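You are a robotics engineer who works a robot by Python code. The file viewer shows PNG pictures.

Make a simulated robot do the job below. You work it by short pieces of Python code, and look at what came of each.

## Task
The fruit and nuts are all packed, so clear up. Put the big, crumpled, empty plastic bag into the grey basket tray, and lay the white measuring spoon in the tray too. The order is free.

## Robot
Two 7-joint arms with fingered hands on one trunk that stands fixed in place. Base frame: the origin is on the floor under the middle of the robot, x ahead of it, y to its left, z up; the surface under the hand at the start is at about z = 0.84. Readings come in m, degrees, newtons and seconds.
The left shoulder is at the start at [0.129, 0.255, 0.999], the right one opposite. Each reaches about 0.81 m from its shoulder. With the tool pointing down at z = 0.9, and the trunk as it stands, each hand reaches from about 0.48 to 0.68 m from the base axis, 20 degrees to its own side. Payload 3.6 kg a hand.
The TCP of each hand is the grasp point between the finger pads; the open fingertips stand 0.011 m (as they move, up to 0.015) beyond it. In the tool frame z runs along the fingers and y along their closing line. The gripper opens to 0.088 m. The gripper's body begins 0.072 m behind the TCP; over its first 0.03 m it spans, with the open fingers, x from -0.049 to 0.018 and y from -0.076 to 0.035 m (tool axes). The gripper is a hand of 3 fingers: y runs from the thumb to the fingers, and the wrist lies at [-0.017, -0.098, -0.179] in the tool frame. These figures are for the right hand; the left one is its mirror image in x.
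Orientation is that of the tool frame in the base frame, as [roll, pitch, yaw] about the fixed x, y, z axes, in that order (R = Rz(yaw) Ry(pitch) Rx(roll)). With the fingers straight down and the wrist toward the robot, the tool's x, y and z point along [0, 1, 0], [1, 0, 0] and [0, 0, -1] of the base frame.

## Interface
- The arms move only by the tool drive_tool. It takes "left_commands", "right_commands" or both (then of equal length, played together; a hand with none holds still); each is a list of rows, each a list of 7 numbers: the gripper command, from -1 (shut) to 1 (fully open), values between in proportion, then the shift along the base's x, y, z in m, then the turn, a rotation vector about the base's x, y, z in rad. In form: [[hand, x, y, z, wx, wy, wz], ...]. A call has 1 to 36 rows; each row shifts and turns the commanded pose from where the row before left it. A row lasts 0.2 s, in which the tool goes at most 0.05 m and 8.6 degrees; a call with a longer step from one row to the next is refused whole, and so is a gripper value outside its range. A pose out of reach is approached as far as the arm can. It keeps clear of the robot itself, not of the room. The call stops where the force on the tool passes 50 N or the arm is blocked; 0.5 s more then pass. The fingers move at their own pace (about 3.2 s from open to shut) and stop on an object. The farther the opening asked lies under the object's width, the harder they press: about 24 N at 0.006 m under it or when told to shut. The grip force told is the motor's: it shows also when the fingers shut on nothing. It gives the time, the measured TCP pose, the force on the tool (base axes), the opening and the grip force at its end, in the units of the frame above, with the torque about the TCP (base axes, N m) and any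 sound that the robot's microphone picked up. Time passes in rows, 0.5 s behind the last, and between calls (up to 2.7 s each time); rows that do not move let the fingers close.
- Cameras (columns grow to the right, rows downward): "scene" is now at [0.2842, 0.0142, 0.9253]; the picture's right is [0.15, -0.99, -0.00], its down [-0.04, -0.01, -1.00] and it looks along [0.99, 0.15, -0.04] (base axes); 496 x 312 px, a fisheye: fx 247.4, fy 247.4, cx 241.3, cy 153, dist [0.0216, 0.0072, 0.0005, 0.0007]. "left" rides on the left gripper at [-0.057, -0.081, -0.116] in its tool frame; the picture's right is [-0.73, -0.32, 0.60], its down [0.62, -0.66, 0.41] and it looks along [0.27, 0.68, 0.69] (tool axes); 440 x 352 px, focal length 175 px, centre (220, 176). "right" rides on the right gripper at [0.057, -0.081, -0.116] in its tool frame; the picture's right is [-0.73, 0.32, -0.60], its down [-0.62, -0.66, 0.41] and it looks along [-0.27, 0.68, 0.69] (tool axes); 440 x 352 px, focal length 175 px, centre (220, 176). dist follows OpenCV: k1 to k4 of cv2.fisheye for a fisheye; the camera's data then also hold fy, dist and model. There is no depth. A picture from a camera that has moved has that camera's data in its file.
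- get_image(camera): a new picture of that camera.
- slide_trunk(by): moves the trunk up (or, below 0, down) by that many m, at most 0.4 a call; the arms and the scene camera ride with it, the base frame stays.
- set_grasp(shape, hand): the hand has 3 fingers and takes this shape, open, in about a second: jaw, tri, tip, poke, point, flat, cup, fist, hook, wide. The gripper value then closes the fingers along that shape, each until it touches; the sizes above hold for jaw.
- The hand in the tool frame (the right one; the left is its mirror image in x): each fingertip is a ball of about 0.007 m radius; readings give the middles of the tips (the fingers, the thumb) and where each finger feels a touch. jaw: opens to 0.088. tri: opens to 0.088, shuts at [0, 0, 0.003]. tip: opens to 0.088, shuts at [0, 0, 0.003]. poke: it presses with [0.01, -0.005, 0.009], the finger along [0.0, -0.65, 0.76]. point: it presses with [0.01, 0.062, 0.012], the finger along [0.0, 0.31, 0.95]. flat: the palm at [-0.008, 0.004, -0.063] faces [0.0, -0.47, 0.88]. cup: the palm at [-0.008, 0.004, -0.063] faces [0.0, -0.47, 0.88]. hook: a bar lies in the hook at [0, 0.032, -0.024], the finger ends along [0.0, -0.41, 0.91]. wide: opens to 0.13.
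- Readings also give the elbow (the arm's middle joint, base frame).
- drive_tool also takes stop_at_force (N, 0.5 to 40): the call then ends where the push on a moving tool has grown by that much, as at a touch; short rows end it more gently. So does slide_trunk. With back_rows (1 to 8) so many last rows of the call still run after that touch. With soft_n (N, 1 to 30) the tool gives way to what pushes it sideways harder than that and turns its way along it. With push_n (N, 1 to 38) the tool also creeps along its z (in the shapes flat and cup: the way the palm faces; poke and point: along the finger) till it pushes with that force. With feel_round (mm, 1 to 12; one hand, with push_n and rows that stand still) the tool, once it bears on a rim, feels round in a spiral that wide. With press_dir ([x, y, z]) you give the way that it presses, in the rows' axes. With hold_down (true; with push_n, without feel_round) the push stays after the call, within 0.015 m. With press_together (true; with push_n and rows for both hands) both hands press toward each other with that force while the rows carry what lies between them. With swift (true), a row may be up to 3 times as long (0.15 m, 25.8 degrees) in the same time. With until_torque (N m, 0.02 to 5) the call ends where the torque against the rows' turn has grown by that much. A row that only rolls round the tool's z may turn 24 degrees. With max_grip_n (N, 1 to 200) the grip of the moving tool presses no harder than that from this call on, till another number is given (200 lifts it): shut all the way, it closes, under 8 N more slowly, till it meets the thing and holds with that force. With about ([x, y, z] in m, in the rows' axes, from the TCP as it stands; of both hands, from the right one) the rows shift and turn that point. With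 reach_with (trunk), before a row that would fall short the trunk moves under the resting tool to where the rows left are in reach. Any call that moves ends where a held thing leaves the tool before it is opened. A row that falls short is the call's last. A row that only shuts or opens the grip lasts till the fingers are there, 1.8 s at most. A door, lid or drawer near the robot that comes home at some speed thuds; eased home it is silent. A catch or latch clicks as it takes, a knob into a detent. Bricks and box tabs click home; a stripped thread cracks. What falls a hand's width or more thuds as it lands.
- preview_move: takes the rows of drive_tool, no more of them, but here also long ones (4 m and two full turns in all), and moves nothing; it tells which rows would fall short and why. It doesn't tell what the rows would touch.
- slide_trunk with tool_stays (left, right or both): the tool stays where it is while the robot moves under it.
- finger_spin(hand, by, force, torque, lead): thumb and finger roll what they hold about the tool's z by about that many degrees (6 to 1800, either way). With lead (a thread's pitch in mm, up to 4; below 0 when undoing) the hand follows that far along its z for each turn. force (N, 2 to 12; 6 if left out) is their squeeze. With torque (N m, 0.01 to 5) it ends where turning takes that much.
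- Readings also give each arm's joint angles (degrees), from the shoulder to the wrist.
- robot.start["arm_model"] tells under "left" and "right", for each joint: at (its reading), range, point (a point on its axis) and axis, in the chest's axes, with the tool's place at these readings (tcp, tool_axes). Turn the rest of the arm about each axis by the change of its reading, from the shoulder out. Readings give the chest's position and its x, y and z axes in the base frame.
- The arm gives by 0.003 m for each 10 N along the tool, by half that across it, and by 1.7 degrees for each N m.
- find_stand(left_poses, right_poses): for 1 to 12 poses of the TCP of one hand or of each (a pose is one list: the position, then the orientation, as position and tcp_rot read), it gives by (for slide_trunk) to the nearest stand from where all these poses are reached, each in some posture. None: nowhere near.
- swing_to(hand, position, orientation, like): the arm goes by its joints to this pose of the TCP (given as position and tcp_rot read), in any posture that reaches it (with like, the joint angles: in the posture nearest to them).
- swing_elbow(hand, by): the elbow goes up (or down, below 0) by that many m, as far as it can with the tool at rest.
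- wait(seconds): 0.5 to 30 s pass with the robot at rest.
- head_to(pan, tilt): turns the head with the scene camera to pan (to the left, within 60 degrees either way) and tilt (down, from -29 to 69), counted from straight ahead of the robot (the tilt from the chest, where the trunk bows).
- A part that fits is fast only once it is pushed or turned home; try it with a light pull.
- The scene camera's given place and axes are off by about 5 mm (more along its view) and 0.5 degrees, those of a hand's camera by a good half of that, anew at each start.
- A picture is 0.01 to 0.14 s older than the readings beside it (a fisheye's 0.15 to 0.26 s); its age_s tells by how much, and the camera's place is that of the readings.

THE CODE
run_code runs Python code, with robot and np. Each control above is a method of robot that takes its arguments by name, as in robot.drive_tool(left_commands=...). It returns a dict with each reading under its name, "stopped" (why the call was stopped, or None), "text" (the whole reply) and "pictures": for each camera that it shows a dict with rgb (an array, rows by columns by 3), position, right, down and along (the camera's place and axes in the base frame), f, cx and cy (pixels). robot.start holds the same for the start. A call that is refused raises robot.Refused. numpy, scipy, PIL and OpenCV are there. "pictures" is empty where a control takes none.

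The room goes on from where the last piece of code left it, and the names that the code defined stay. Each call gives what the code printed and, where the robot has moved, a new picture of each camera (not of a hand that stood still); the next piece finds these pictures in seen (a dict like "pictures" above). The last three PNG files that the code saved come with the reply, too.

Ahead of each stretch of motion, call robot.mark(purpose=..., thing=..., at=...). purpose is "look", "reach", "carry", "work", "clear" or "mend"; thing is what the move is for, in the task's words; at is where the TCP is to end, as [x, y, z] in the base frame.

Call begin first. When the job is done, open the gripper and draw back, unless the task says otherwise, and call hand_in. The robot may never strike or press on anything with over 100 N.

Request:
begin()

```text
The code runs in /workdir/runs/start0.
t: 0.0
left_position: [0.5037, 0.2361, 1.1512]
left_tcp_rot: [-179.9, 0.0, 90.0]
left_ft_force: [0.0, 0.1, 0.3]
left_wrist_torque: [0.01, 0.0, 0.02]
left_width: 0.0876
left_grip_force: 0.0
left_shape: jaw
left_fingertips: [[-0.0099, 0.0503, 0.0033], [0.0095, 0.0503, 0.0028], [0.0001, -0.0512, 0.0008]]
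left_joint angles: [135.4, 43.0, -59.5, 100.1, 88.0, -115.5, 55.1]
left_elbow: [0.3386, 0.4484, 1.1305]
right_position: [0.4767, -0.2329, 1.181]
right_tcp_rot: [-179.9, 0.0, 90.0]
right_ft_force: [0.0, -1.4, 1.2]
right_wrist_torque: [0.0, -0.04, 0.01]
right_width: 0.0877
right_grip_force: 0.1
right_shape: jaw
right_fingertips: [[0.0096, 0.0513, 0.0033], [-0.0105, 0.0508, 0.0027], [0.0003, -0.0505, 0.0008]]
right_joint angles: [144.6, 43.1, -64.7, 98.0, 94.5, -115.5, 56.0]
right_elbow: [0.3156, -0.4492, 1.1616]
trunk travel left (down, up): [-0.146, 0.611]
chest position: [0.114, -0.0003, 1.0034]
chest axes: [[0.9572, -0.0002, -0.2894], [0.0002, 1.0, 0.0], [0.2894, 0.0, 0.9572]]
head pan, tilt: [8.7, 2.0]
at 0 s; pictures: scene, right, left
```

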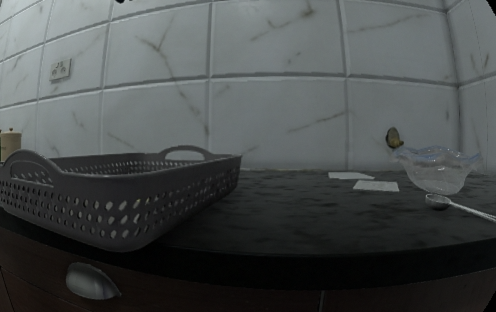

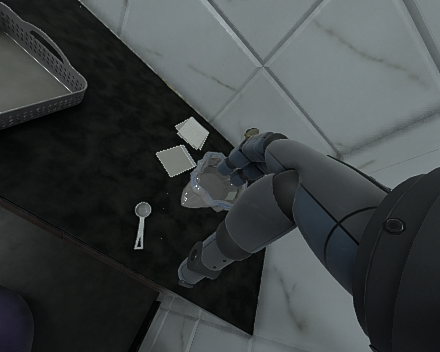

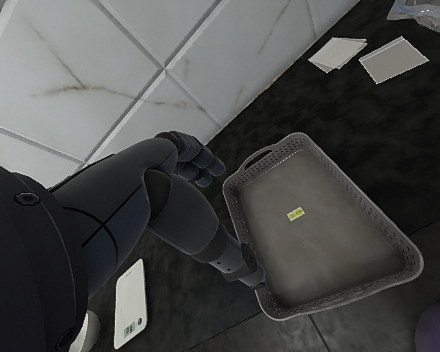

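```python
from PIL import Image
import cv2
print(robot.start.keys())
print(robot.start['arm_model'])
for k,p in robot.start['pictures'].items():
    print(k,{a:b for a,b in p.items() if a!='rgb'})
    im=Image.fromarray(p['rgb']); 
    a=(255*(np.array(im)/255.)**0.6).astype(np.uint8)
    Image.fromarray(a).resize((im.width*3,im.height*3),Image.LANCZOS).save(k+'0.png')
```

```text
dict_keys(['stopped', 'text', 't', 'left_position', 'left_tcp_rot', 'left_ft_force', 'left_wrist_torque', 'left_width', 'left_grip_force', 'left_shape', 'left_fingertips', 'left_joint angles', 'left_elbow', 'right_position', 'right_tcp_rot', 'right_ft_force', 'right_wrist_torque', 'right_width', 'right_grip_force', 'right_shape', 'right_fingertips', 'right_joint angles', 'right_elbow', 'trunk travel left (down, up)', 'chest position', 'chest axes', 'head pan, tilt', 'pictures', 'arm_model'])
{'left': {'at': [135.44, 42.98, -59.46, 100.12, 88.04, -115.48, 55.05], 'range': [[-66.0, 170.0], [-23.0, 147.0], [-147.0, 147.0], [2.0, 144.0], [-164.0, 164.0], [-115.0, 115.0], [-172.0, 172.0]], 'point': [[0.0155, 0.1866, 0.0001], [0.0155, 0.2546, 0.0001], [0.0633, 0.3184, 0.0491], [0.1763, 0.4489, 0.186], [0.1872, 0.3971, 0.2668], [0.1786, 0.2521, 0.3983], [0.2231, 0.2522, 0.3659]], 'axis': [[0.0, -1.0, 0.0], [-0.7155, 0.0, 0.6986], [-0.5111, -0.6818, -0.5235], [0.8583, -0.3718, -0.3538], [0.0439, 0.74, -0.6711], [-0.4817, -0.5728, -0.6632], [-0.809, -0.0002, 0.5878]], 'slides': [False, False, False, False, False, False, False], 'tcp': [0.3245, 0.2354, 0.2557], 'tool_axes': [[-0.0002, 1.0, 0.0001], [0.9563, 0.0002, 0.2924], [0.2924, 0.0002, -0.9563]]}, 'right': {'at': [144.57, 43.09, -64.74, 98.0, 94.49, -115.47, 56.04], 'range': [[-66.0, 170.0], [-23.0, 147.0], [-147.0, 147.0], [2.0, 144.0], [-164.0, 164.0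], [-115.0, 115.0], [-172.0, 172.0]], 'point': [[0.0155, -0.1866, 0.0001], [0.0155, -0.2546, 0.0001], [0.0549, -0.3186, 0.0559], [0.147, -0.4485, 0.2082], [0.1544, -0.3965, 0.2893], [0.1444, -0.2498, 0.4187], [0.1889, -0.2499, 0.3864]], 'axis': [[0.0, -1.0, 0.0], [0.8174, 0.0, -0.5761], [0.4207, -0.6832, 0.5969], [-0.9072, -0.3116, 0.2828], [-0.0514, 0.7491, 0.6605], [0.4873, -0.5585, 0.6713], [0.8091, -0.0003, -0.5876]], 'slides': [False, False, False, False, False, False, False], 'tcp': [0.2903, -0.2332, 0.2762], 'tool_axes': [[0.0001, 1.0, -0.0003], [0.9563, 0.0, 0.2925], [0.2925, -0.0004, -0.9563]]}}
scene {'position': array([0.2842, 0.0142, 0.9253]), 'right': array([ 1.508e-01, -9.886e-01, -6.000e-04]), 'down': array([-0.0384, -0.0052, -0.9992]), 'along': array([ 0.9878,  0.1507, -0.0387]), 'f': 247.4, 'cx': 241.3, 'cy': 153.0, 'fy': 247.4, 'dist': array([0.0216, 0.0072, 0.0005, 0.0007]), 'model': 'fisheye', 'age_s': 0.2}
right {'position': array([ 0.3965, -0.1762,  1.2968]), 'right': array([ 0.3184, -0.7345,  0.5993]), 'down': array([-0.6655, -0.6234, -0.4105]), 'along': array([ 0.6752, -0.2681, -0.6873]), 'f': 174.8, 'cx': 220.0, 'cy': 176.0, 'age_s': 0.02}
left {'position': array([0.4228, 0.177 , 1.2678]), 'right': array([-0.3187, -0.7343, -0.5993]), 'down': array([-0.6657,  0.6235, -0.41  ]), 'along': array([ 0.6747,  0.2682, -0.6876]), 'f': 174.8, 'cx': 220.0, 'cy': 176.0, 'age_s': 0.029}
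at 0 s; pictures: scene0.png, right0.png, left0.png
```

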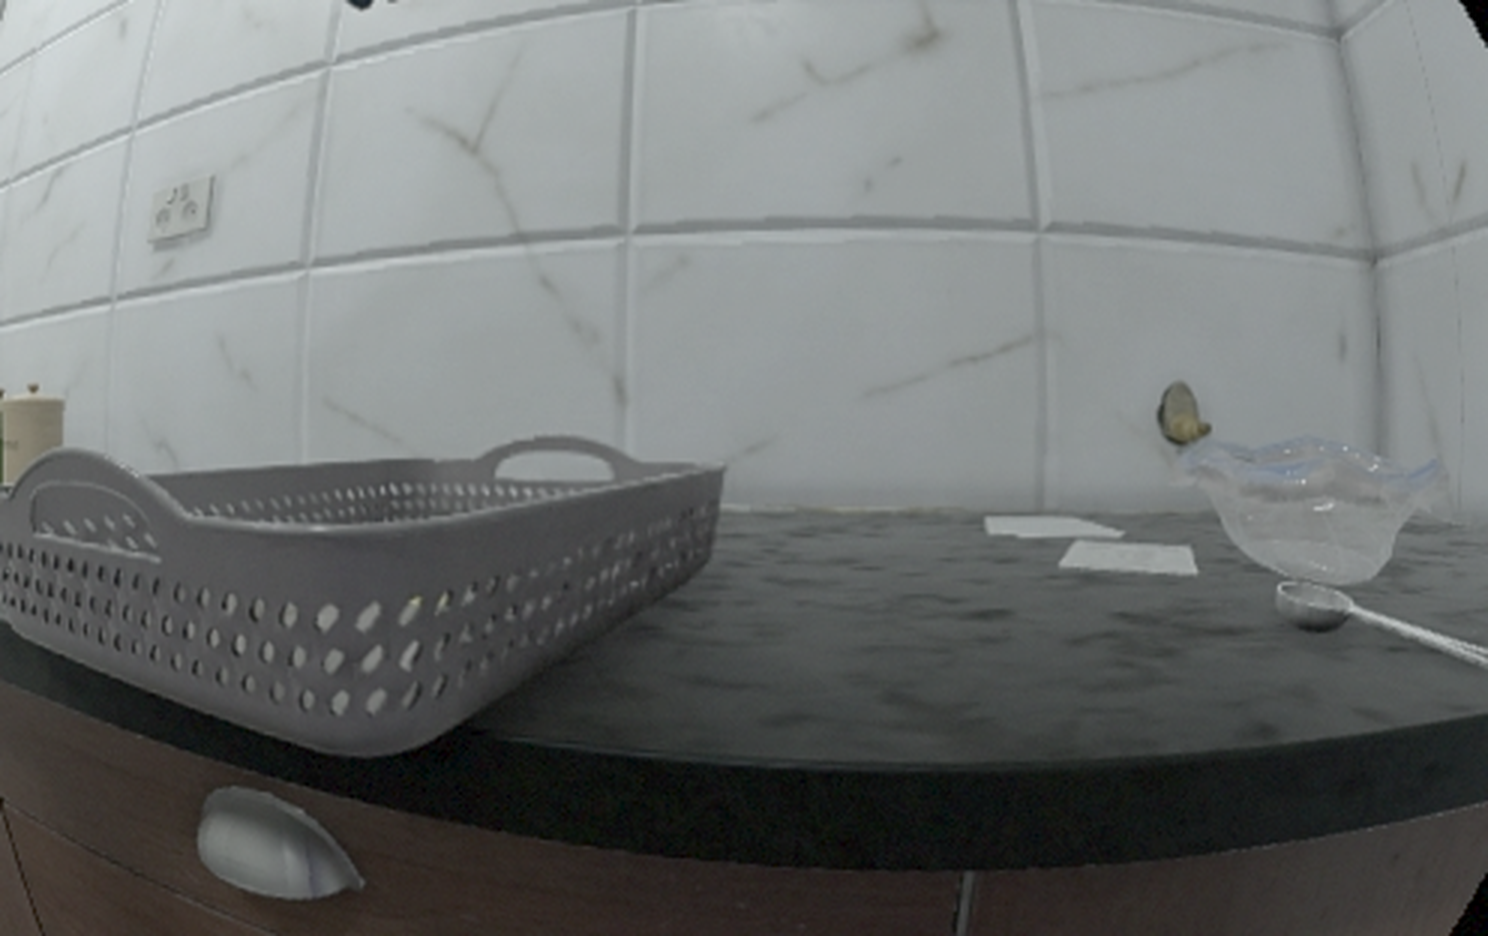

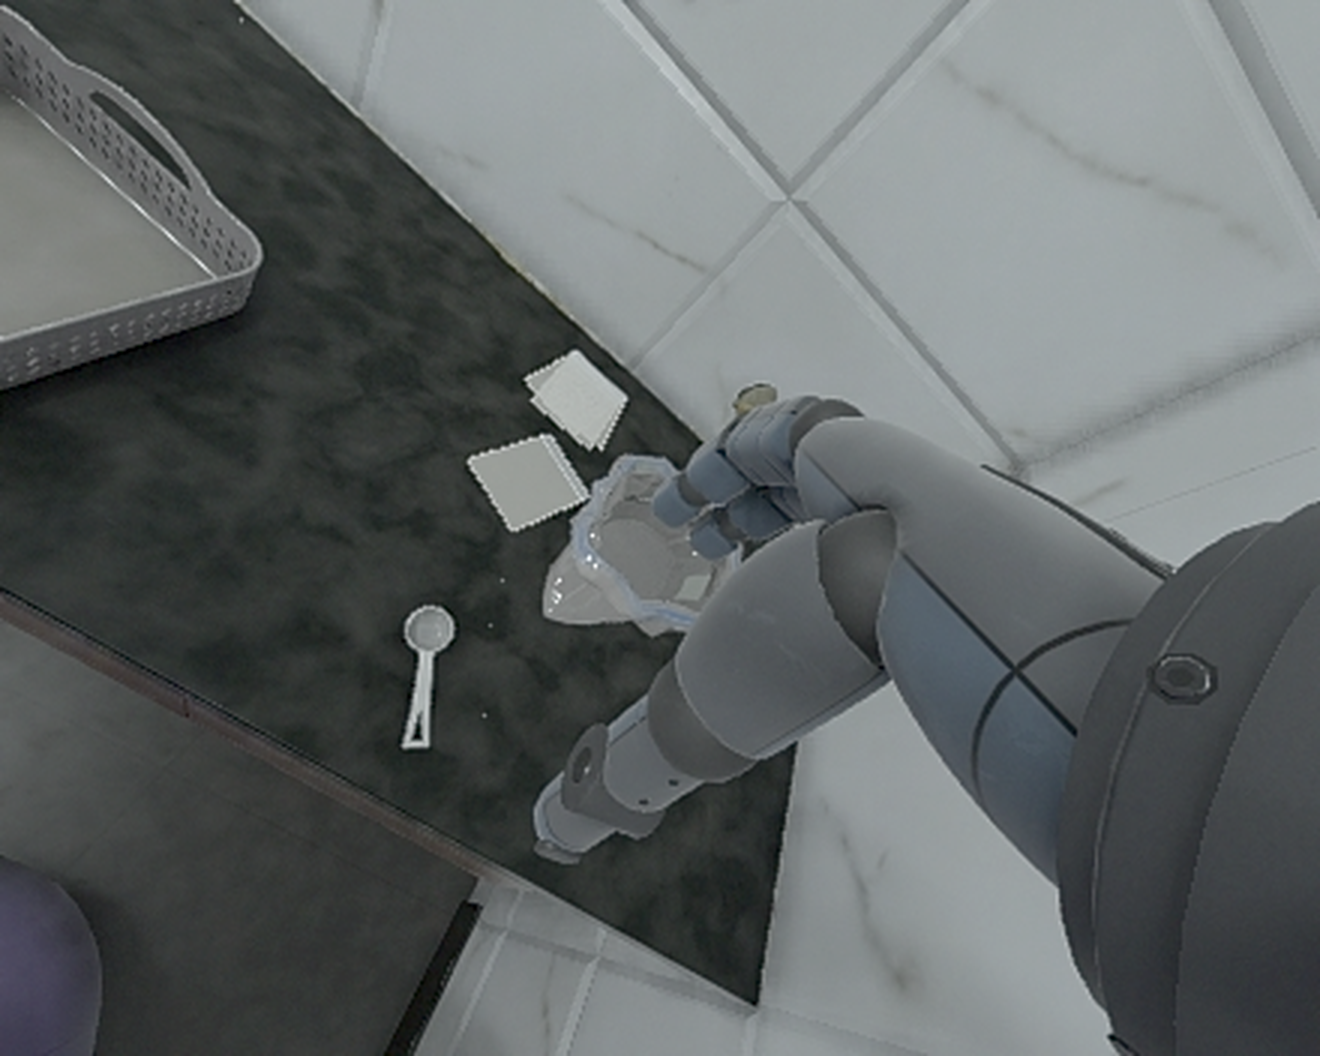

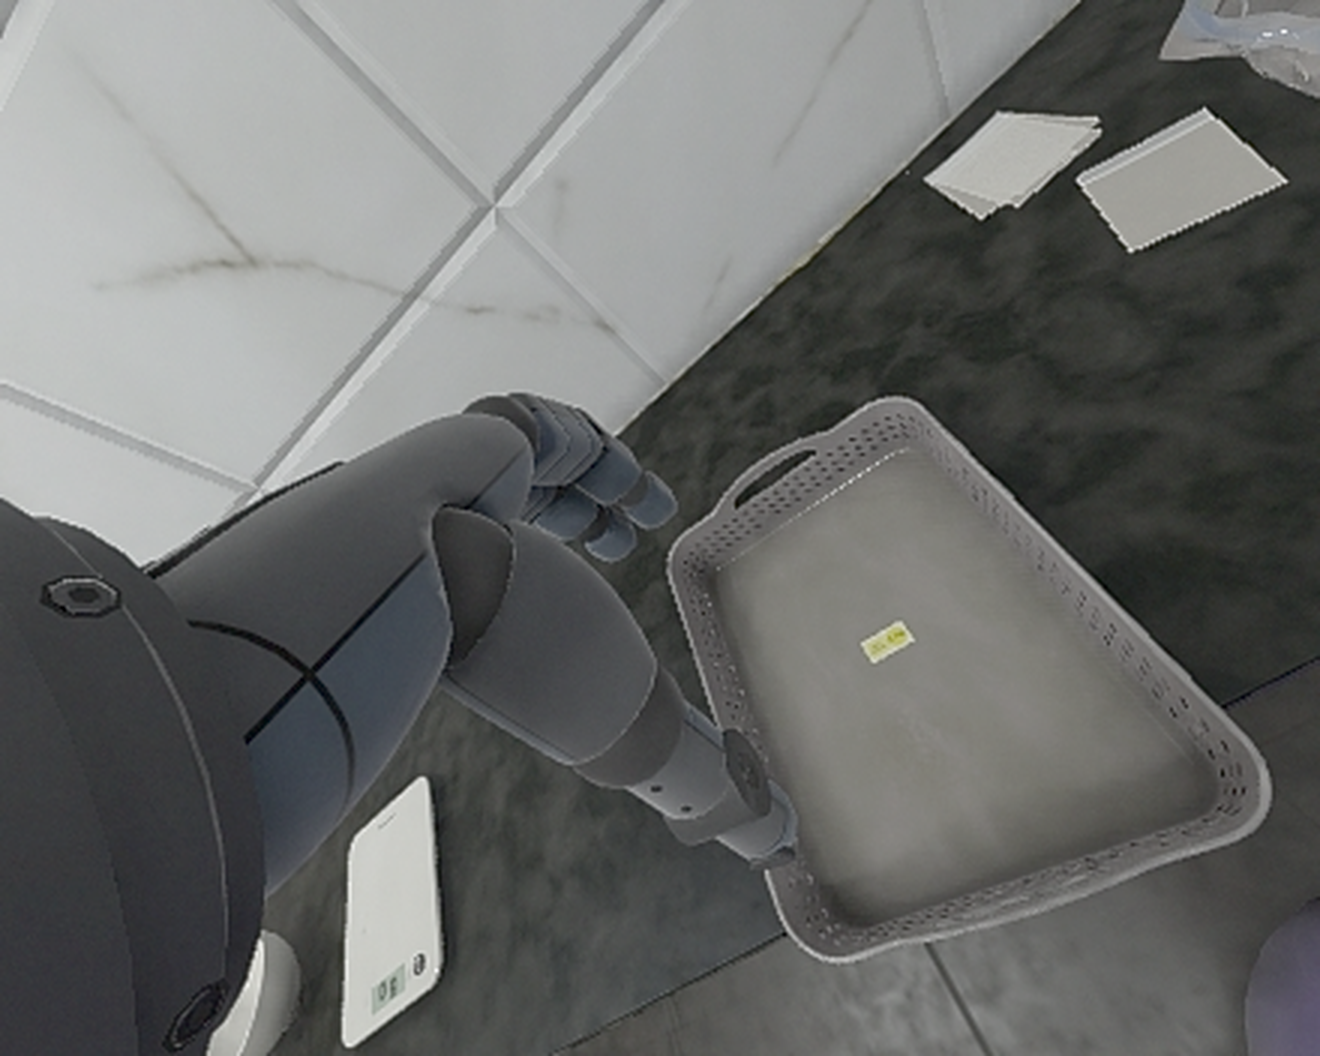

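```python
from scipy.spatial.transform import Rotation as Rot
from PIL import ImageDraw
def camR(p): return np.array([p['right'],p['down'],p['along']]).T
def ray(p,u,v):
    if p.get('model')=='fisheye':
        K=np.array([[p['f'],0,p['cx']],[0,p['fy'],p['cy']],[0,0,1.]])
        xy=cv2.fisheye.undistortPoints(np.array([[[u,v]]],float),K,np.array(p['dist']))[0,0]
    else: xy=[(u-p['cx'])/p['f'],(v-p['cy'])/p['f']]
    d=camR(p)@np.array([xy[0],xy[1],1]); return np.array(p['position']),d/np.linalg.norm(d)
def proj(p,P):
    P=np.atleast_2d(P); q=(P-p['position'])@camR(p)
    if p.get('model')=='fisheye':
        r=np.hypot(q[:,0],q[:,1]); th=np.arctan2(r,q[:,2]); k=p['dist']
        td=th*(1+k[0]*th**2+k[1]*th**4+k[2]*th**6+k[3]*th**8)
        return np.c_[p['cx']+p['f']*td*q[:,0]/(r+1e-12),p['cy']+p['fy']*td*q[:,1]/(r+1e-12)]
    z=np.where(q[:,2]>1e-4,q[:,2],1e-4)
    return np.c_[p['cx']+p['f']*q[:,0]/z,p['cy']+p['f']*q[:,1]/z]
def onz(p,u,v,z=0.84):
    o,d=ray(p,u,v); return o+d*(z-o[2])/d[2]
def tri(*obs):
    A=np.zeros((3,3));b=np.zeros(3);rs=[]
    for p,u,v in obs:
        o,d=ray(p,u,v);M=np.eye(3)-np.outer(d,d);A+=M;b+=M@o;rs.append((o,M))
    x=np.linalg.solve(A,b); return x.round(4),[round(float(np.linalg.norm(M@(x-o))),4) for o,M in rs]
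def gam(a,g=0.6): return (255*(a/255.)**g).astype(np.uint8)
def ortho(p,z,xr,yr,res,name=None,grid=0.05,g=0.6):
    xs=np.arange(xr[1],xr[0],-res); ys=np.arange(yr[1],yr[0],-res)
    X,Y=np.meshgrid(xs,ys,indexing='ij'); uv=proj(p,np.c_[X.ravel(),Y.ravel(),np.full(X.size,z)]).astype(np.float32)
    im=cv2.remap(gam(p['rgb'],g),uv[:,0].reshape(X.shape),uv[:,1].reshape(X.shape),cv2.INTER_CUBIC)
    im=Image.fromarray(im);d=ImageDraw.Draw(im,'RGBA')
    for x in np.arange(np.ceil(xr[0]/grid)*grid,xr[1],grid):
        r=(xr[1]-x)/res; d.line([(0,r),(im.width,r)],fill=(255,255,0,50)); d.text((2,r),'%.2f'%x,fill=(255,255,0))
    for y in np.arange(np.ceil(yr[0]/grid)*grid,yr[1],grid):
        c=(yr[1]-y)/res; d.line([(c,0),(c,im.height)],fill=(255,255,0,50)); d.text((c,2),'%.2f'%y,fill=(255,255,0))
    if name: im.save(name)
    return im
def crop(p,box,s,name=None,g=0.6,step=10):
    a=gam(p['rgb'],g)[box[1]:box[3],box[0]:box[2]]
    im=Image.fromarray(a).resize((a.shape[1]*s,a.shape[0]*s),Image.BICUBIC);d=ImageDraw.Draw(im,'RGBA')
    for u in range(-(-box[0]//step)*step,box[2],step):
        c=(u-box[0]+.5)*s; d.line([(c,0),(c,im.height)],fill=(255,255,0,35)); d.text((c,2),str(u),fill=(255,255,0))
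    for v in range(-(-box[1]//step)*step,box[3],step):
        r=(v-box[1]+.5)*s; d.line([(0,r),(im.width,r)],fill=(255,255,0,35)); d.text((2,r),str(v),fill=(255,255,0))
    if name: im.save(name)
    return im
P0=robot.start['pictures']
ortho(P0['right'],0.84,(0.3,0.95),(-0.7,0.3),0.0008,'o_r.png')
ortho(P0['left'],0.84,(0.3,0.95),(-0.4,0.6),0.0008,'o_l.png')
crop(P0['scene'],(316,110,496,240),7,'c_s.png')
```

```text
at 0 s; pictures: o_r.png, o_l.png, c_s.png
```

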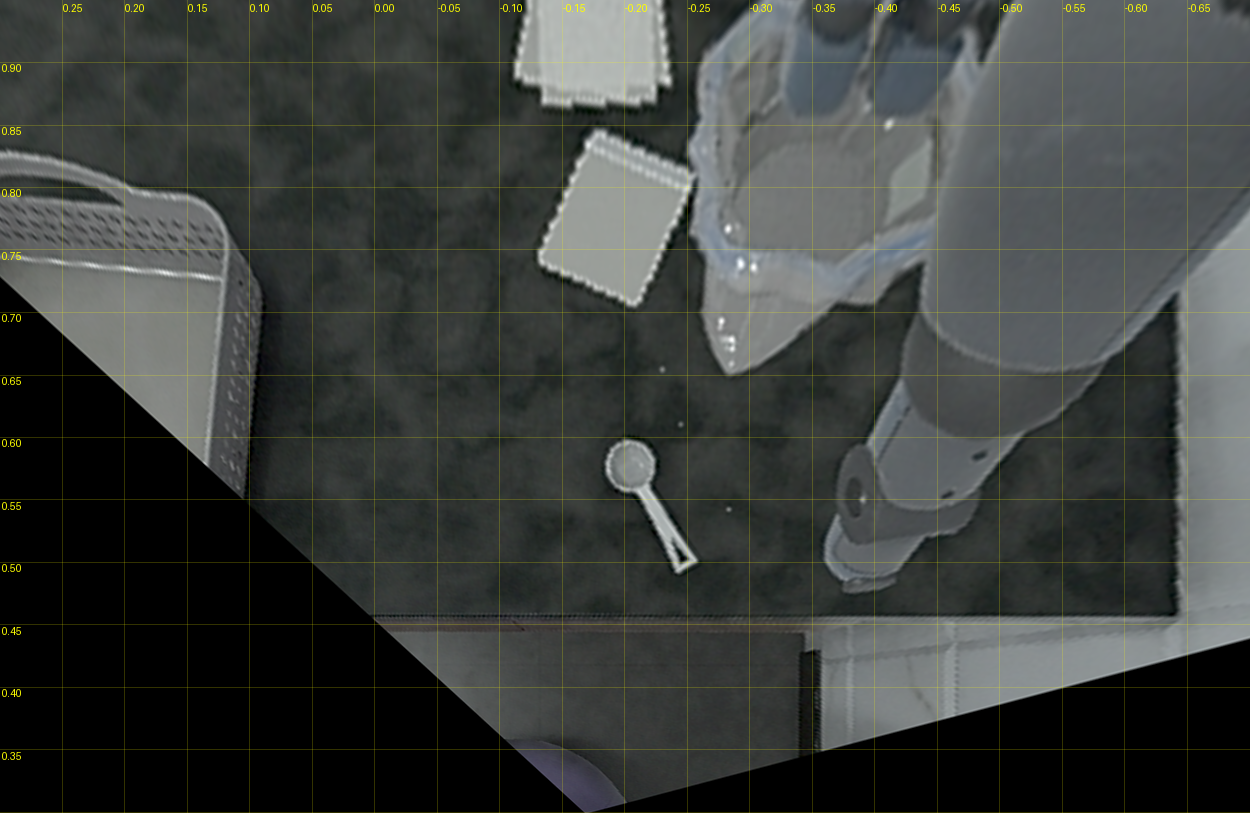

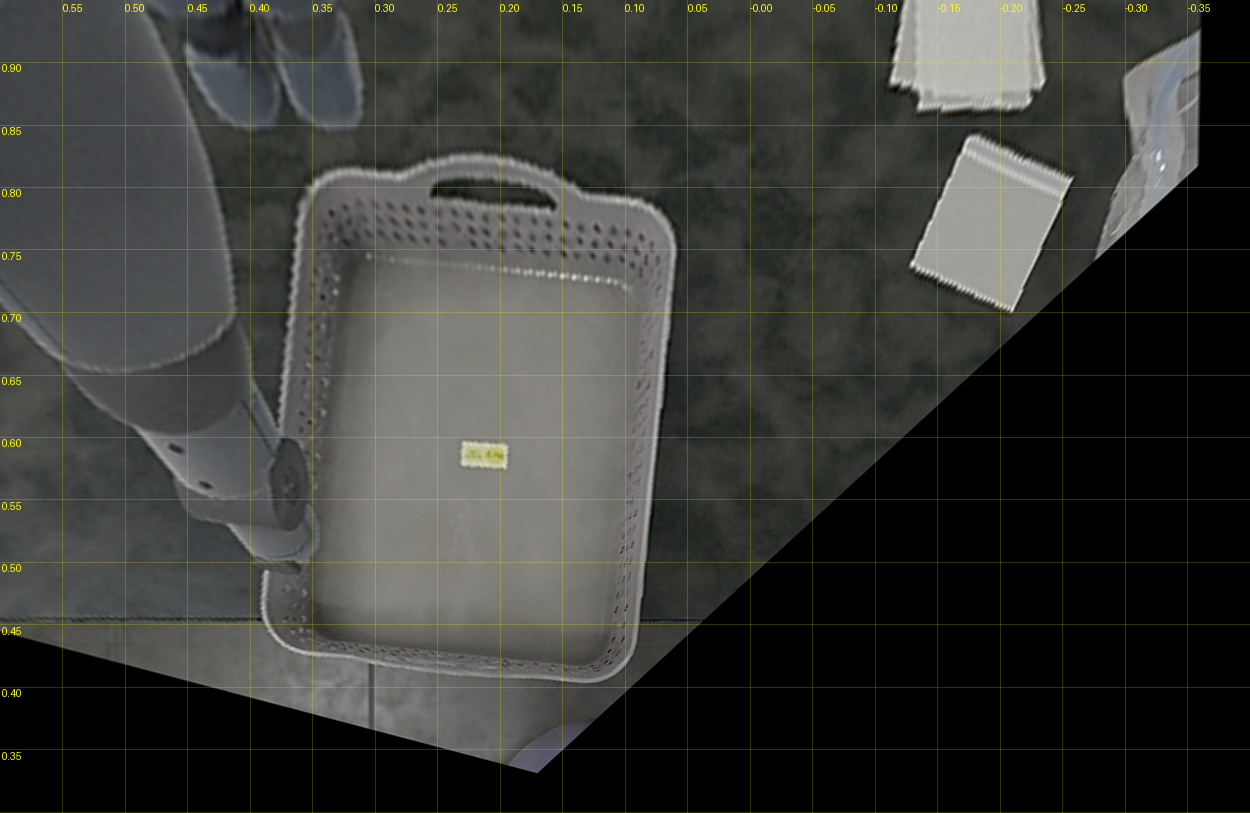

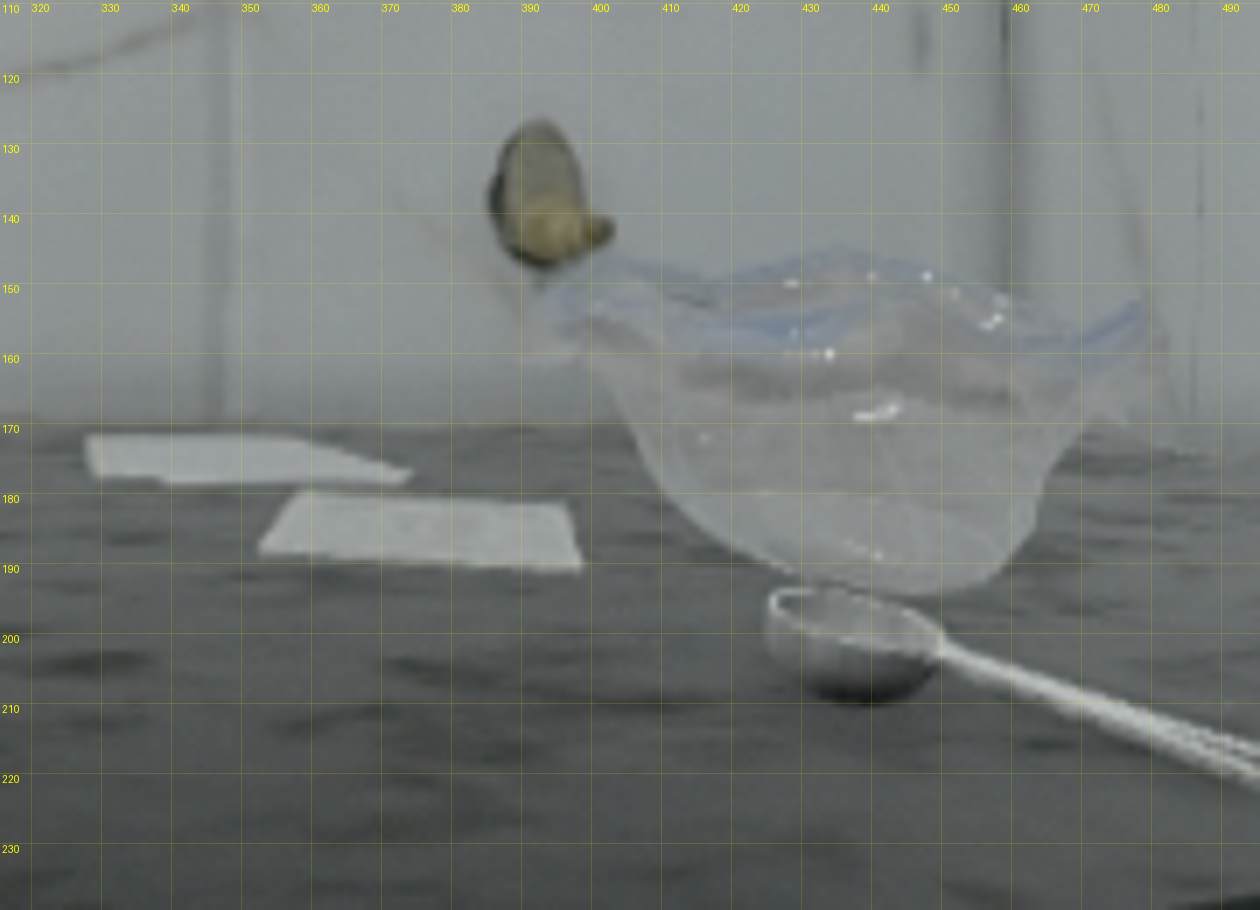

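```python
crop(P0['right'],(170,130,270,225),11,'c_r.png',g=0.8)
crop(P0['left'],(370,0,440,45),14,'c_l.png',g=0.8)
crop(P0['right'],(120,190,170,260),14,'c_r2.png',g=0.8)
```

```text
at 0 s; pictures: c_r.png, c_l.png, c_r2.png
```

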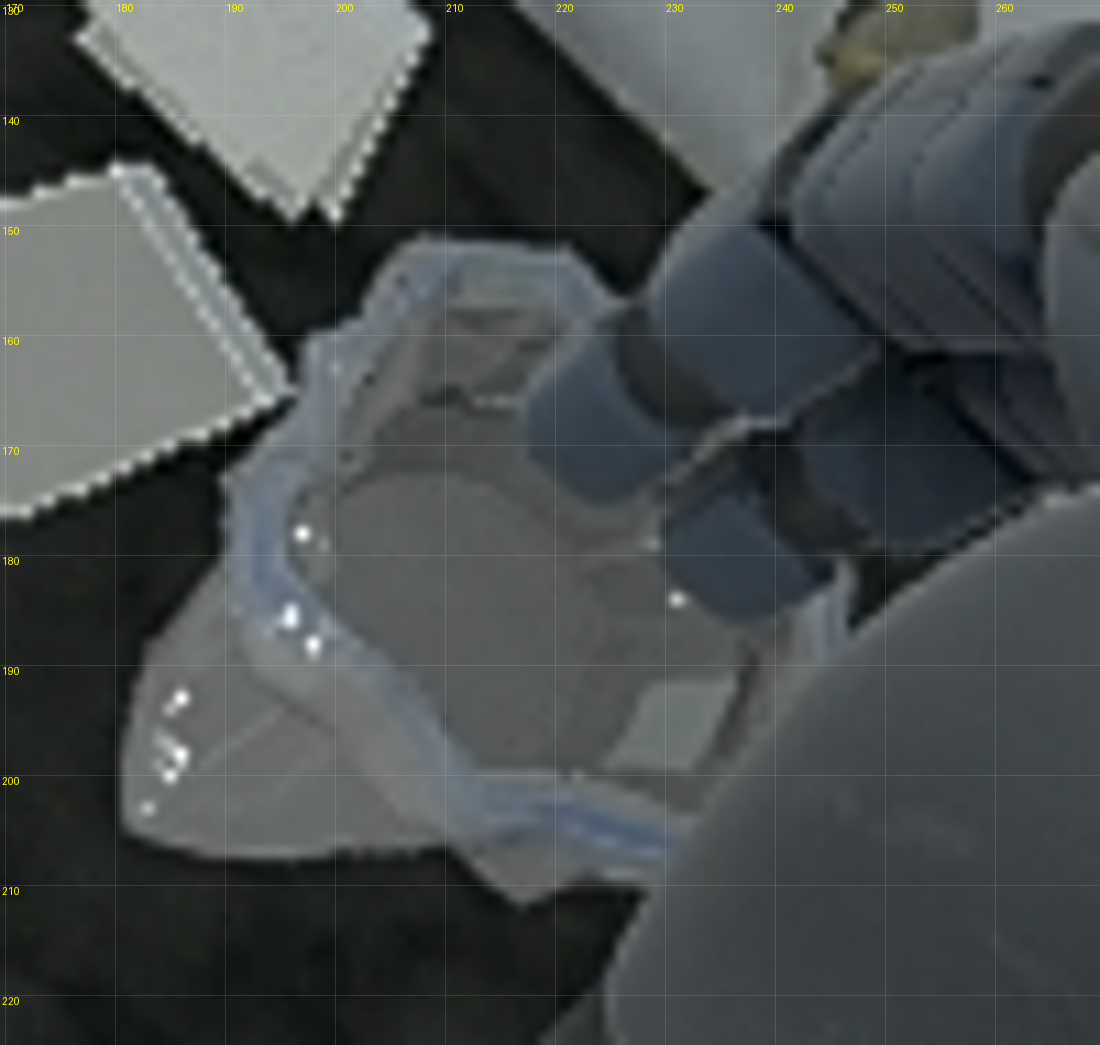

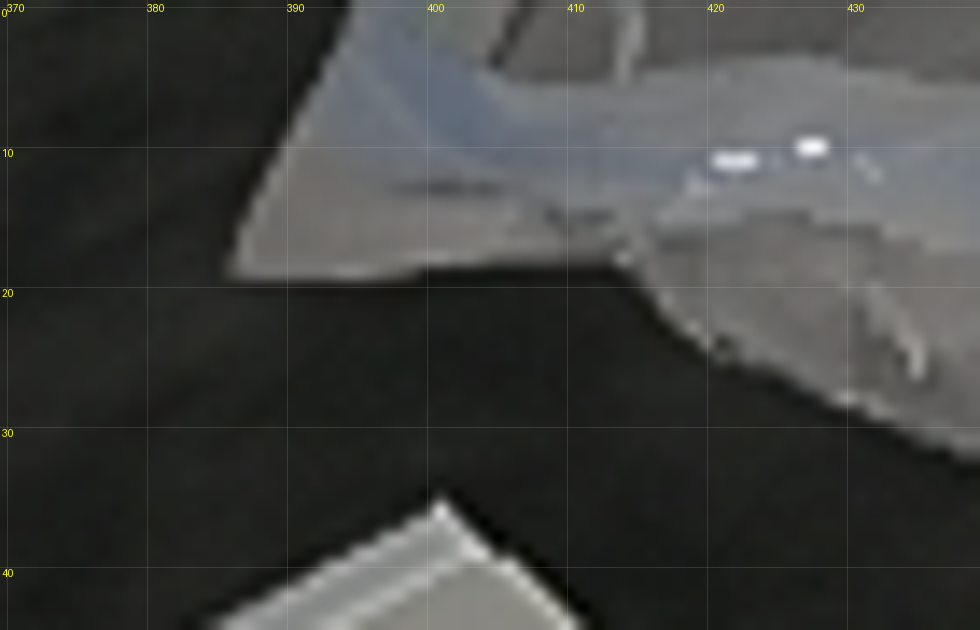

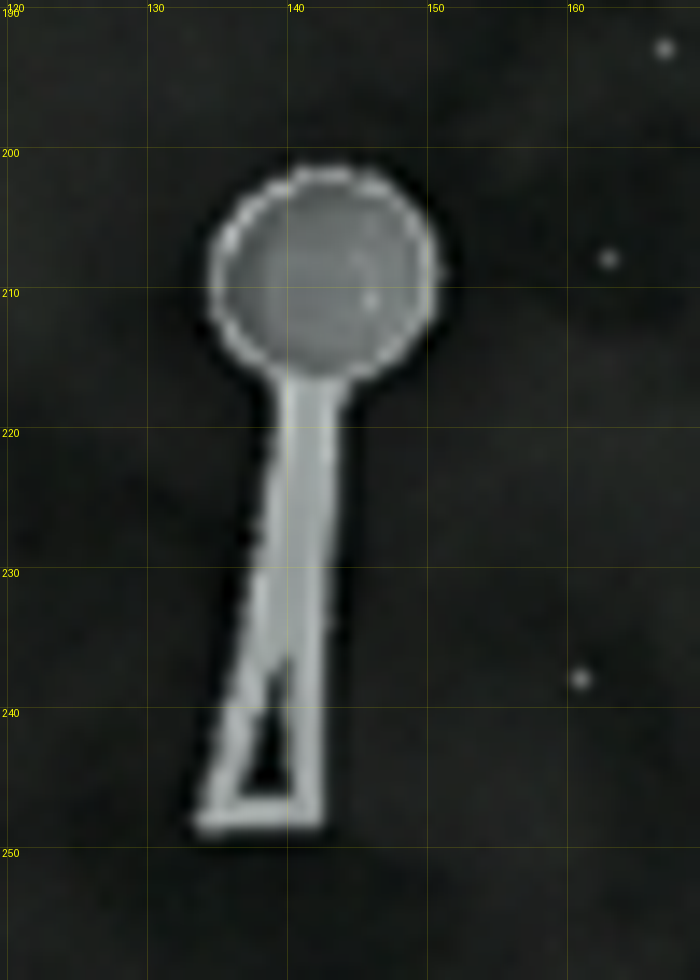

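```python
S,Rr,L=P0['scene'],P0['right'],P0['left']
print('pouch corner',tri((Rr,196.5,165),(L,401,35)), tri((Rr,196.5,165),(L,401,35),(S,396,181.5)))
print('pouch near corner',tri((Rr,171,176.5),(L,429,60.3)), tri((Rr,171,176.5),(L,429,60.3),(S,398.7,191)))
print('pouch left corner',tri((Rr,155.5,153.5),(L,377,83.3)), tri((Rr,155.5,153.5),(L,377,83.3),(S,352.5,188.3)))
print('bowl c',tri((Rr,142.5,209.3),(S,437.8,198)))
print('neck',tri((Rr,141.7,216.7),(S,449.7,201.8)))
print('hole tip',tri((Rr,139.7,236),(S,482,214)))
for z in (0.84,0.845): print('end',onz(Rr,138,248.6,z),onz(Rr,133.3,248.8,z),onz(Rr,142.6,248.3,z))
print('bag corner',tri((L,385.5,19),(S,389,161)), proj(Rr,tri((L,385.5,19),(S,389,161))[0]))
print('bag blue',tri((L,402,7),(S,397,152)))
print('bag blue2',tri((Rr,193,180),(S,425,156)))
print('bag blue3',tri((Rr,226,205),(S,476,155)))
print('bag flap',tri((Rr,217,212),(S,477,171)))
print('bag bottom corner',tri((Rr,181,204),(S,447,193)))
ortho(Rr,0.915,(0.55,0.9),(-0.5,-0.15),0.0004,'o_r.png',grid=0.02)
print('tray corner',tri((Rr,87,86),(L,301,133),(S,241,155)))
ortho(L,0.91,(0.35,0.85),(0,0.45),0.0005,'o_l.png',grid=0.05)
```

```text
pouch corner (array([ 0.8068, -0.2555,  0.8437]), [0.0011, 0.0011]) (array([ 0.8073, -0.255 ,  0.8434]), [0.0011, 0.0014, 0.0013])
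pouch near corner (array([ 0.7033, -0.21  ,  0.841 ]), [0.0033, 0.0033]) (array([ 0.7031, -0.209 ,  0.8419]), [0.0031, 0.0036, 0.0014])
pouch left corner (array([ 0.7406, -0.1316,  0.8374]), [0.0011, 0.0011]) (array([ 0.7386, -0.1295,  0.8413]), [0.0025, 0.0018, 0.0026])
bowl c (array([ 0.5711, -0.2015,  0.8565]), [0.0011, 0.0011])
neck (array([ 0.5561, -0.211 ,  0.8542]), [0.0009, 0.0009])
hole tip (array([ 0.519 , -0.2355,  0.846 ]), [0.0004, 0.0004])
end [ 0.49654209 -0.24938008  0.84      ] [ 0.49142091 -0.24080452  0.84      ] [ 0.50188528 -0.25788502  0.84      ]
end [ 0.49544706 -0.24857907  0.845     ] [ 0.49038193 -0.24009738  0.845     ] [ 0.50073177 -0.25699092  0.845     ]
bag corner (array([ 0.8405, -0.2483,  0.8864]), [0.0006, 0.0006]) [[204.98941067 152.13873252]]
bag blue (array([ 0.8098, -0.2543,  0.9087]), [0.0, 0.0])
bag blue2 (array([ 0.6999, -0.2597,  0.9052]), [0.0004, 0.0004])
bag blue3 (array([ 0.6986, -0.3878,  0.9081]), [0.0029, 0.0029])
bag flap (array([ 0.6824, -0.3817,  0.8775]), [0.0004, 0.0004])
bag bottom corner (array([ 0.6502, -0.2796,  0.8455]), [0.0006, 0.0006])
tray corner (array([0.7185, 0.0809, 0.9042]), [0.0037, 0.0041, 0.0005])
at 0 s; pictures: o_r.png, o_l.png
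```

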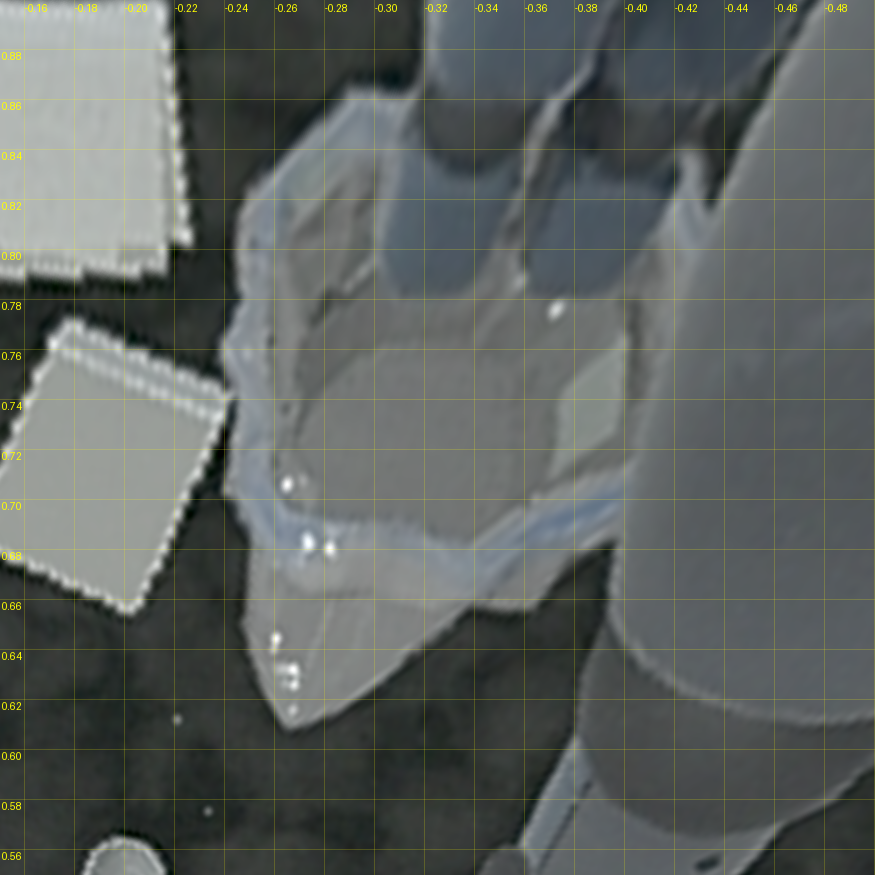

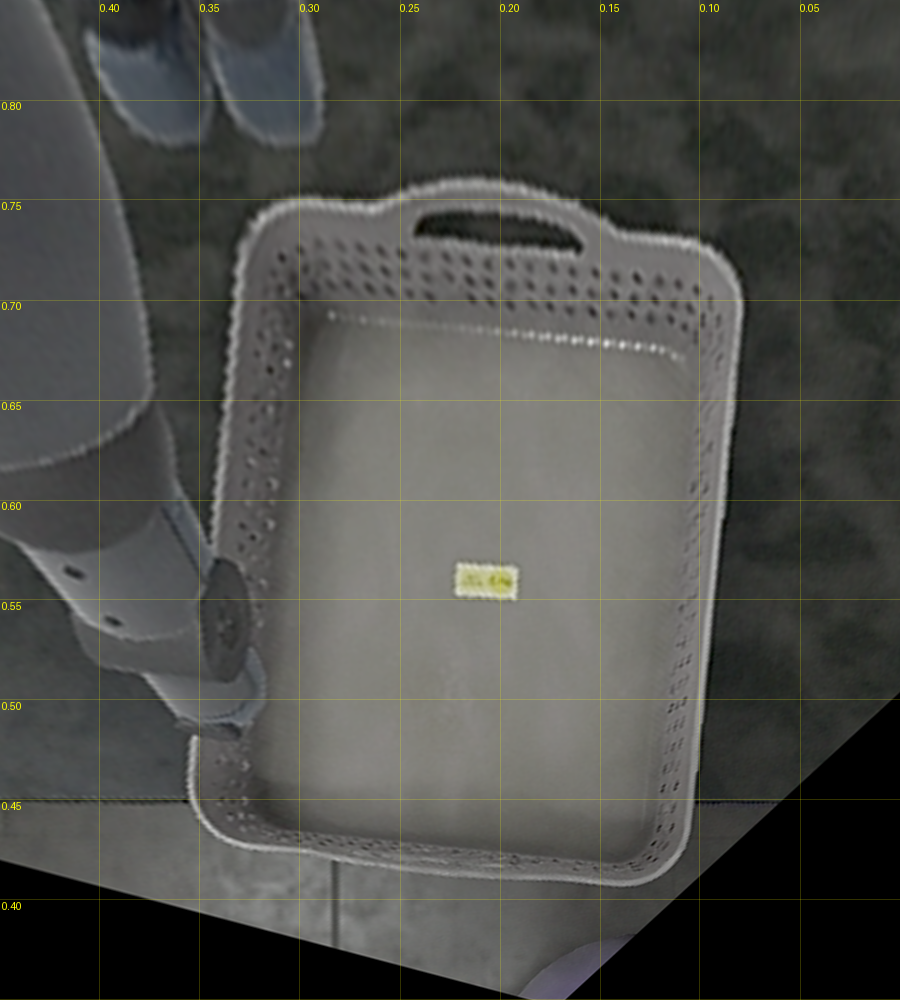

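```python
def Rtool(head,lean=0,roll=0):
    # heading of tool y (deg), lean: fingers tilt forward (+), roll about tool y
    R0=np.array([[0,1,0],[1,0,0],[0,0,-1.]]).T
    return (Rot.from_euler('z',head,degrees=True)*Rot.from_euler('y',-lean,degrees=True)*Rot.from_euler('x',roll,degrees=True)).as_matrix()@R0
def rpy(R): return Rot.from_matrix(R).as_euler('xyz',degrees=True)
def pose(p,R): return [float(x) for x in list(p)+list(rpy(R))]
def fs(hand,*ps):
    try:
        r=robot.find_stand(**{hand+'_poses':[pose(p,R) for p,R in ps]}); return r['text']
    except Exception as e: return 'ERR '+str(e)
sp=[0.543,-0.219,0.852]
print('L spoon',fs('left',(sp,Rtool(-58))))
print('R spoon -58',fs('right',(sp,Rtool(-58))))
print('R spoon 122',fs('right',(sp,Rtool(122))))
for h in (-90,-58,-30,0): print('L place',h,fs('left',([0.53,0.15,0.856],Rtool(h))),fs('left',([0.66,0.27,0.856],Rtool(h))))
for h in (-30,0,30): print('R bag',h,fs('right',([0.69,-0.31,0.885],Rtool(h))), fs('right',([0.50,0.22,0.89],Rtool(h+20))))
```

```text
L spoon by: -0.1
R spoon -58 by: 0.0
R spoon 122 by: 0.0
L place -90 by: 0.0 by: -0.1
L place -58 by: 0.0 by: -0.1
L place -30 by: 0.0 by: 0.0
L place 0 by: 0.0 by: 0.0
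R bag -30 by: 0.0 by: None
R bag 0 by: 0.0 by: 0.0
R bag 30 by: -0.1 by: 0.0
at 0 s; pictures: scene
```

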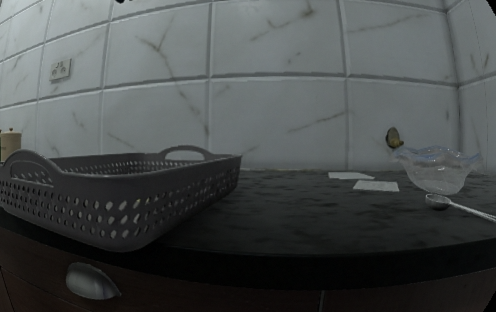

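```python
from scipy.optimize import least_squares
AM=robot.start['arm_model']
CP=np.array(robot.start['chest position']);CA=np.array(robot.start['chest axes']).T
def fk(hand,q,cp=None,ca=None):
    cp=CP if cp is None else cp; ca=CA if ca is None else ca
    m=AM[hand];R=np.eye(3);t=np.zeros(3);pts=[]
    for i in range(7):
        p=np.array(m['point'][i]);a=np.array(m['axis'][i]);pts.append(R@p+t)
        Ri=Rot.from_rotvec(a/np.linalg.norm(a)*np.radians(q[i]-m['at'][i])).as_matrix()
        t=t+R@(p-Ri@p);R=R@Ri
    return cp+ca@(R@np.array(m['tcp'])+t), ca@R@np.array(m['tool_axes']).T, np.array([cp+ca@p for p in pts])
print(fk('right',AM['right']['at']))
def ik(hand,p,R,q0=None,w=0.002,cp=None,ca=None):
    m=AM[hand];rg=np.array(m['range']);q0=np.clip(m['at'] if q0 is None else q0,rg[:,0]+.1,rg[:,1]-.1)
    mid=rg.mean(1);h=(rg[:,1]-rg[:,0])/2
    def f(q):
        a,b,_=fk(hand,q,cp,ca); return np.r_[a-p,0.2*Rot.from_matrix(b@R.T).as_rotvec(),w*((q-mid)/h)**4]
    s=least_squares(f,q0,bounds=(rg[:,0],rg[:,1]),x_scale=50)
    a,b,pts=fk(hand,s.x,cp,ca)
    return s.x.round(0),round(float(np.linalg.norm(s.fun[:6])),4),pts[3].round(3),pts[5].round(3)
np.set_printoptions(suppress=True,linewidth=160)
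print('R spoon -58',ik('right',sp,Rtool(-58)))
print('R spoon 122',ik('right',sp,Rtool(122)))
print('L spoon -58',ik('left',sp,Rtool(-58)))
for h in (-58,-30,0,30,60,85,122):
    for p in ([0.53,0.15,0.856],[0.66,0.14,0.856]): print('R place',h,p,ik('right',p,Rtool(h)))
for h in (-30,0,30,60,90):
    for le in (0,20):
        print('R bag',h,le,ik('right',[0.69,-0.31,0.885],Rtool(h,le)))
        print('   put',h,le,ik('right',[0.50,0.22,0.89],Rtool(h,le)))
```

```text
(array([ 0.4717608 , -0.23355806,  1.18376582]), array([[ 2.08900000e-04,  1.00001986e+00,  3.22770000e-03],
       [ 9.99999980e-01, -1.91260000e-04, -4.58500000e-04],
       [-3.16100000e-04,  3.22778000e-03, -1.00001986e+00]]), array([[ 0.12882822, -0.1869031 ,  0.99901002],
       [ 0.12881462, -0.2549031 ,  0.99901002],
       [ 0.18266402, -0.31891098,  1.04101942],
       [ 0.31487178, -0.4488294 ,  1.16014724],
       [ 0.3454358 , -0.39683088,  1.2356346 ],
       [ 0.3733415 , -0.25012888,  1.36239028],
       [ 0.40658926, -0.25023778,  1.31859442]]))
R spoon -58 (array([ 135.,   33., -117.,  116.,   81.,  -97.,  136.]), 0.0, array([ 0.378, -0.402,  1.119]), array([ 0.477, -0.145,  1.031]))
R spoon 122 (array([106.,  45., -83.,  85., 126., -90., -80.]), 0.0, array([ 0.371, -0.454,  1.   ]), array([ 0.609, -0.293,  1.031]))
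L spoon -58 (array([109., -14., -87.,  65.,  77., -59.,  25.]), 0.0, array([0.424, 0.15 , 1.015]), array([ 0.505, -0.127,  1.031]))
R place -58 [0.53, 0.15, 0.856] (array([ 114.,  -23.,  -90.,   63.,   72., -113.,  137.]), 0.0331, array([ 0.402, -0.106,  1.034]), array([0.453, 0.179, 1.04 ]))
R place -58 [0.66, 0.14, 0.856] (array([111., -23., -90.,  42.,  61., -99., 118.]), 0.0584, array([ 0.404, -0.106,  1.022]), array([0.55 , 0.143, 1.034]))
R place -30 [0.53, 0.15, 0.856] (array([ 114.,  -23.,  -91.,   66.,   64., -106.,  114.]), 0.0023, array([ 0.403, -0.106,  1.033]), array([0.436, 0.181, 1.035]))
R place -30 [0.66, 0.14, 0.856] (array([111., -23., -90.,  42.,  57., -90.,  94.]), 0.0249, array([ 0.404, -0.106,  1.021]), array([0.55 , 0.144, 1.032]))
R place 0 [0.53, 0.15, 0.856] (array([120., -13., -96.,  81.,  67., -86.,  97.]), 0.0, array([ 0.419, -0.155,  1.063]), array([0.432, 0.133, 1.035]))
R place 0 [0.66, 0.14, 0.856] (array([111., -19., -90.,  45.,  60., -77.,  68.]), 0.0001, array([ 0.413, -0.124,  1.022]), array([0.562, 0.123, 1.035]))
R place 30 [0.53, 0.15, 0.856] (array([113.,  -4., -90.,  88.,  63., -73.,  68.]), 0.0, array([ 0.436, -0.202,  1.035]), array([0.454, 0.087, 1.035]))
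R place 30 [0.66, 0.14, 0.856] (array([109., -11., -86.,  53.,  68., -64.,  38.]), 0.0, array([ 0.429, -0.167,  1.014]), array([0.584, 0.077, 1.035]))
R place 60 [0.53, 0.15, 0.856] (array([108.,   0., -85.,  85.,  74., -62.,  28.]), 0.0, array([ 0.441, -0.226,  1.008]), array([0.496, 0.057, 1.035]))
R place 60 [0.66, 0.14, 0.856] (array([108., -12., -83.,  41.,  91., -59.,  -9.]), 0.0, array([ 0.428, -0.163,  1.009]), array([0.626, 0.047, 1.035]))
R place 85 [0.53, 0.15, 0.856] (array([105.,  -1., -82.,  75.,  93., -61., -10.]), 0.0, array([ 0.44 , -0.219,  0.997]), array([0.538, 0.051, 1.035]))
R place 85 [0.66, 0.14, 0.856] (array([109., -23., -81.,  12., 111., -69., -54.]), 0.0095, array([ 0.404, -0.107,  1.016]), array([0.656, 0.035, 1.033]))
R place 122 [0.53, 0.15, 0.856] (array([106., -13., -80.,  47., 116., -80., -63.]), 0.0, array([ 0.426, -0.156,  1.002]), array([0.596, 0.076, 1.035]))
R place 122 [0.66, 0.14, 0.856] (array([108., -23., -71.,  11., 108., -82., -87.]), 0.0533, array([ 0.405, -0.108,  1.017]), array([0.66 , 0.029, 1.033]))
R bag -30 0 (array([117.,  44., -94.,  88.,  62., -83.,  75.]), 0.0, array([ 0.368, -0.452,  1.042]), array([ 0.597, -0.276,  1.064]))
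   put -30 0 (array([121., -23., -90.,  71.,  72., -99., 120.]), 0.05, array([ 0.396, -0.106,  1.069]), array([0.404, 0.183, 1.071]))
R bag -30 20 (array([112.,  48., -93., 103.,  37., -86.,  87.]), 0.0, array([ 0.359, -0.466,  1.018]), array([ 0.549, -0.248,  1.02 ]))
   put -30 20 (array([ 116.,  -23.,  -90.,   80.,   51., -109.,  120.]), 0.0721, array([ 0.401, -0.106,  1.043]), array([0.363, 0.181, 1.036]))
R bag 0 0 (array([108.,  50., -80.,  88.,  68., -71.,  39.]), 0.0, array([ 0.35 , -0.476,  1.01 ]), array([ 0.592, -0.327,  1.064]))
   put 0 0 (array([121., -23., -90.,  72.,  67., -89.,  95.]), 0.0141, array([ 0.396, -0.106,  1.066]), array([0.402, 0.183, 1.068]))
R bag 0 20 (array([ 93.,  58., -68., 104.,  43., -62.,  51.]), 0.0, array([ 0.315, -0.504,  0.964]), array([ 0.537, -0.327,  1.02 ]))
   put 0 20 (array([113., -23., -90.,  83.,  41., -99., 101.]), 0.0176, array([ 0.403, -0.106,  1.032]), array([0.351, 0.179, 1.025]))
R bag 30 0 (array([103.,  50., -72.,  78.,  86., -68.,  -3.]), 0.0, array([ 0.352, -0.475,  0.994]), array([ 0.614, -0.373,  1.064]))
   put 30 0 (array([120., -18., -90.,  75.,  69., -74.,  68.]), 0.0, array([ 0.41 , -0.133,  1.064]), array([0.424, 0.157, 1.069]))
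R bag 30 20 (array([ 81.,  56., -49.,  91.,  78., -52.,  -3.]), 0.0, array([ 0.309, -0.503,  0.933]), array([ 0.566, -0.401,  1.02 ]))
   put 30 20 (array([113., -13., -91.,  93.,  40., -77.,  84.]), 0.0, array([ 0.424, -0.156,  1.033]), array([0.376, 0.129, 1.025]))
R bag 60 0 (array([104.,  43., -69.,  59., 104., -78., -45.]), 0.0, array([ 0.377, -0.446,  0.997]), array([ 0.656, -0.403,  1.064]))
   put 60 0 (array([116., -13., -87.,  74.,  80., -61.,  32.]), 0.0, array([ 0.423, -0.159,  1.047]), array([0.466, 0.127, 1.069]))
R bag 60 20 (array([ 84.,  45., -40.,  65., 104., -74., -50.]), 0.0, array([ 0.353, -0.462,  0.929]), array([ 0.628, -0.451,  1.02 ]))
   put 60 20 (array([106.,  -3., -85.,  93.,  51., -51.,  49.]), 0.0, array([ 0.439, -0.209,  1.   ]), array([0.438, 0.079, 1.025]))
R bag 90 0 (array([ 111.,   24.,  -75.,   20.,  113., -100.,  -89.]), 0.0002, array([ 0.424, -0.355,  1.027]), array([ 0.707, -0.408,  1.064]))
   put 90 0 (array([113., -14., -84.,  62., 102., -61., -15.]), 0.0, array([ 0.422, -0.149,  1.033]), array([0.517, 0.122, 1.069]))
R bag 90 20 (array([ 105.,   24.,  -52.,   11.,  110., -104.,  -94.]), 0.0086, array([ 0.423, -0.362,  1.01 ]), array([ 0.695, -0.46 ,  1.021]))
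   put 90 20 (array([102.,  -3., -80.,  78.,  96., -43., -15.]), 0.0, array([ 0.438, -0.208,  0.982]), array([0.517, 0.067, 1.025]))
at 0 s; pictures: none, as the robot has not moved
```

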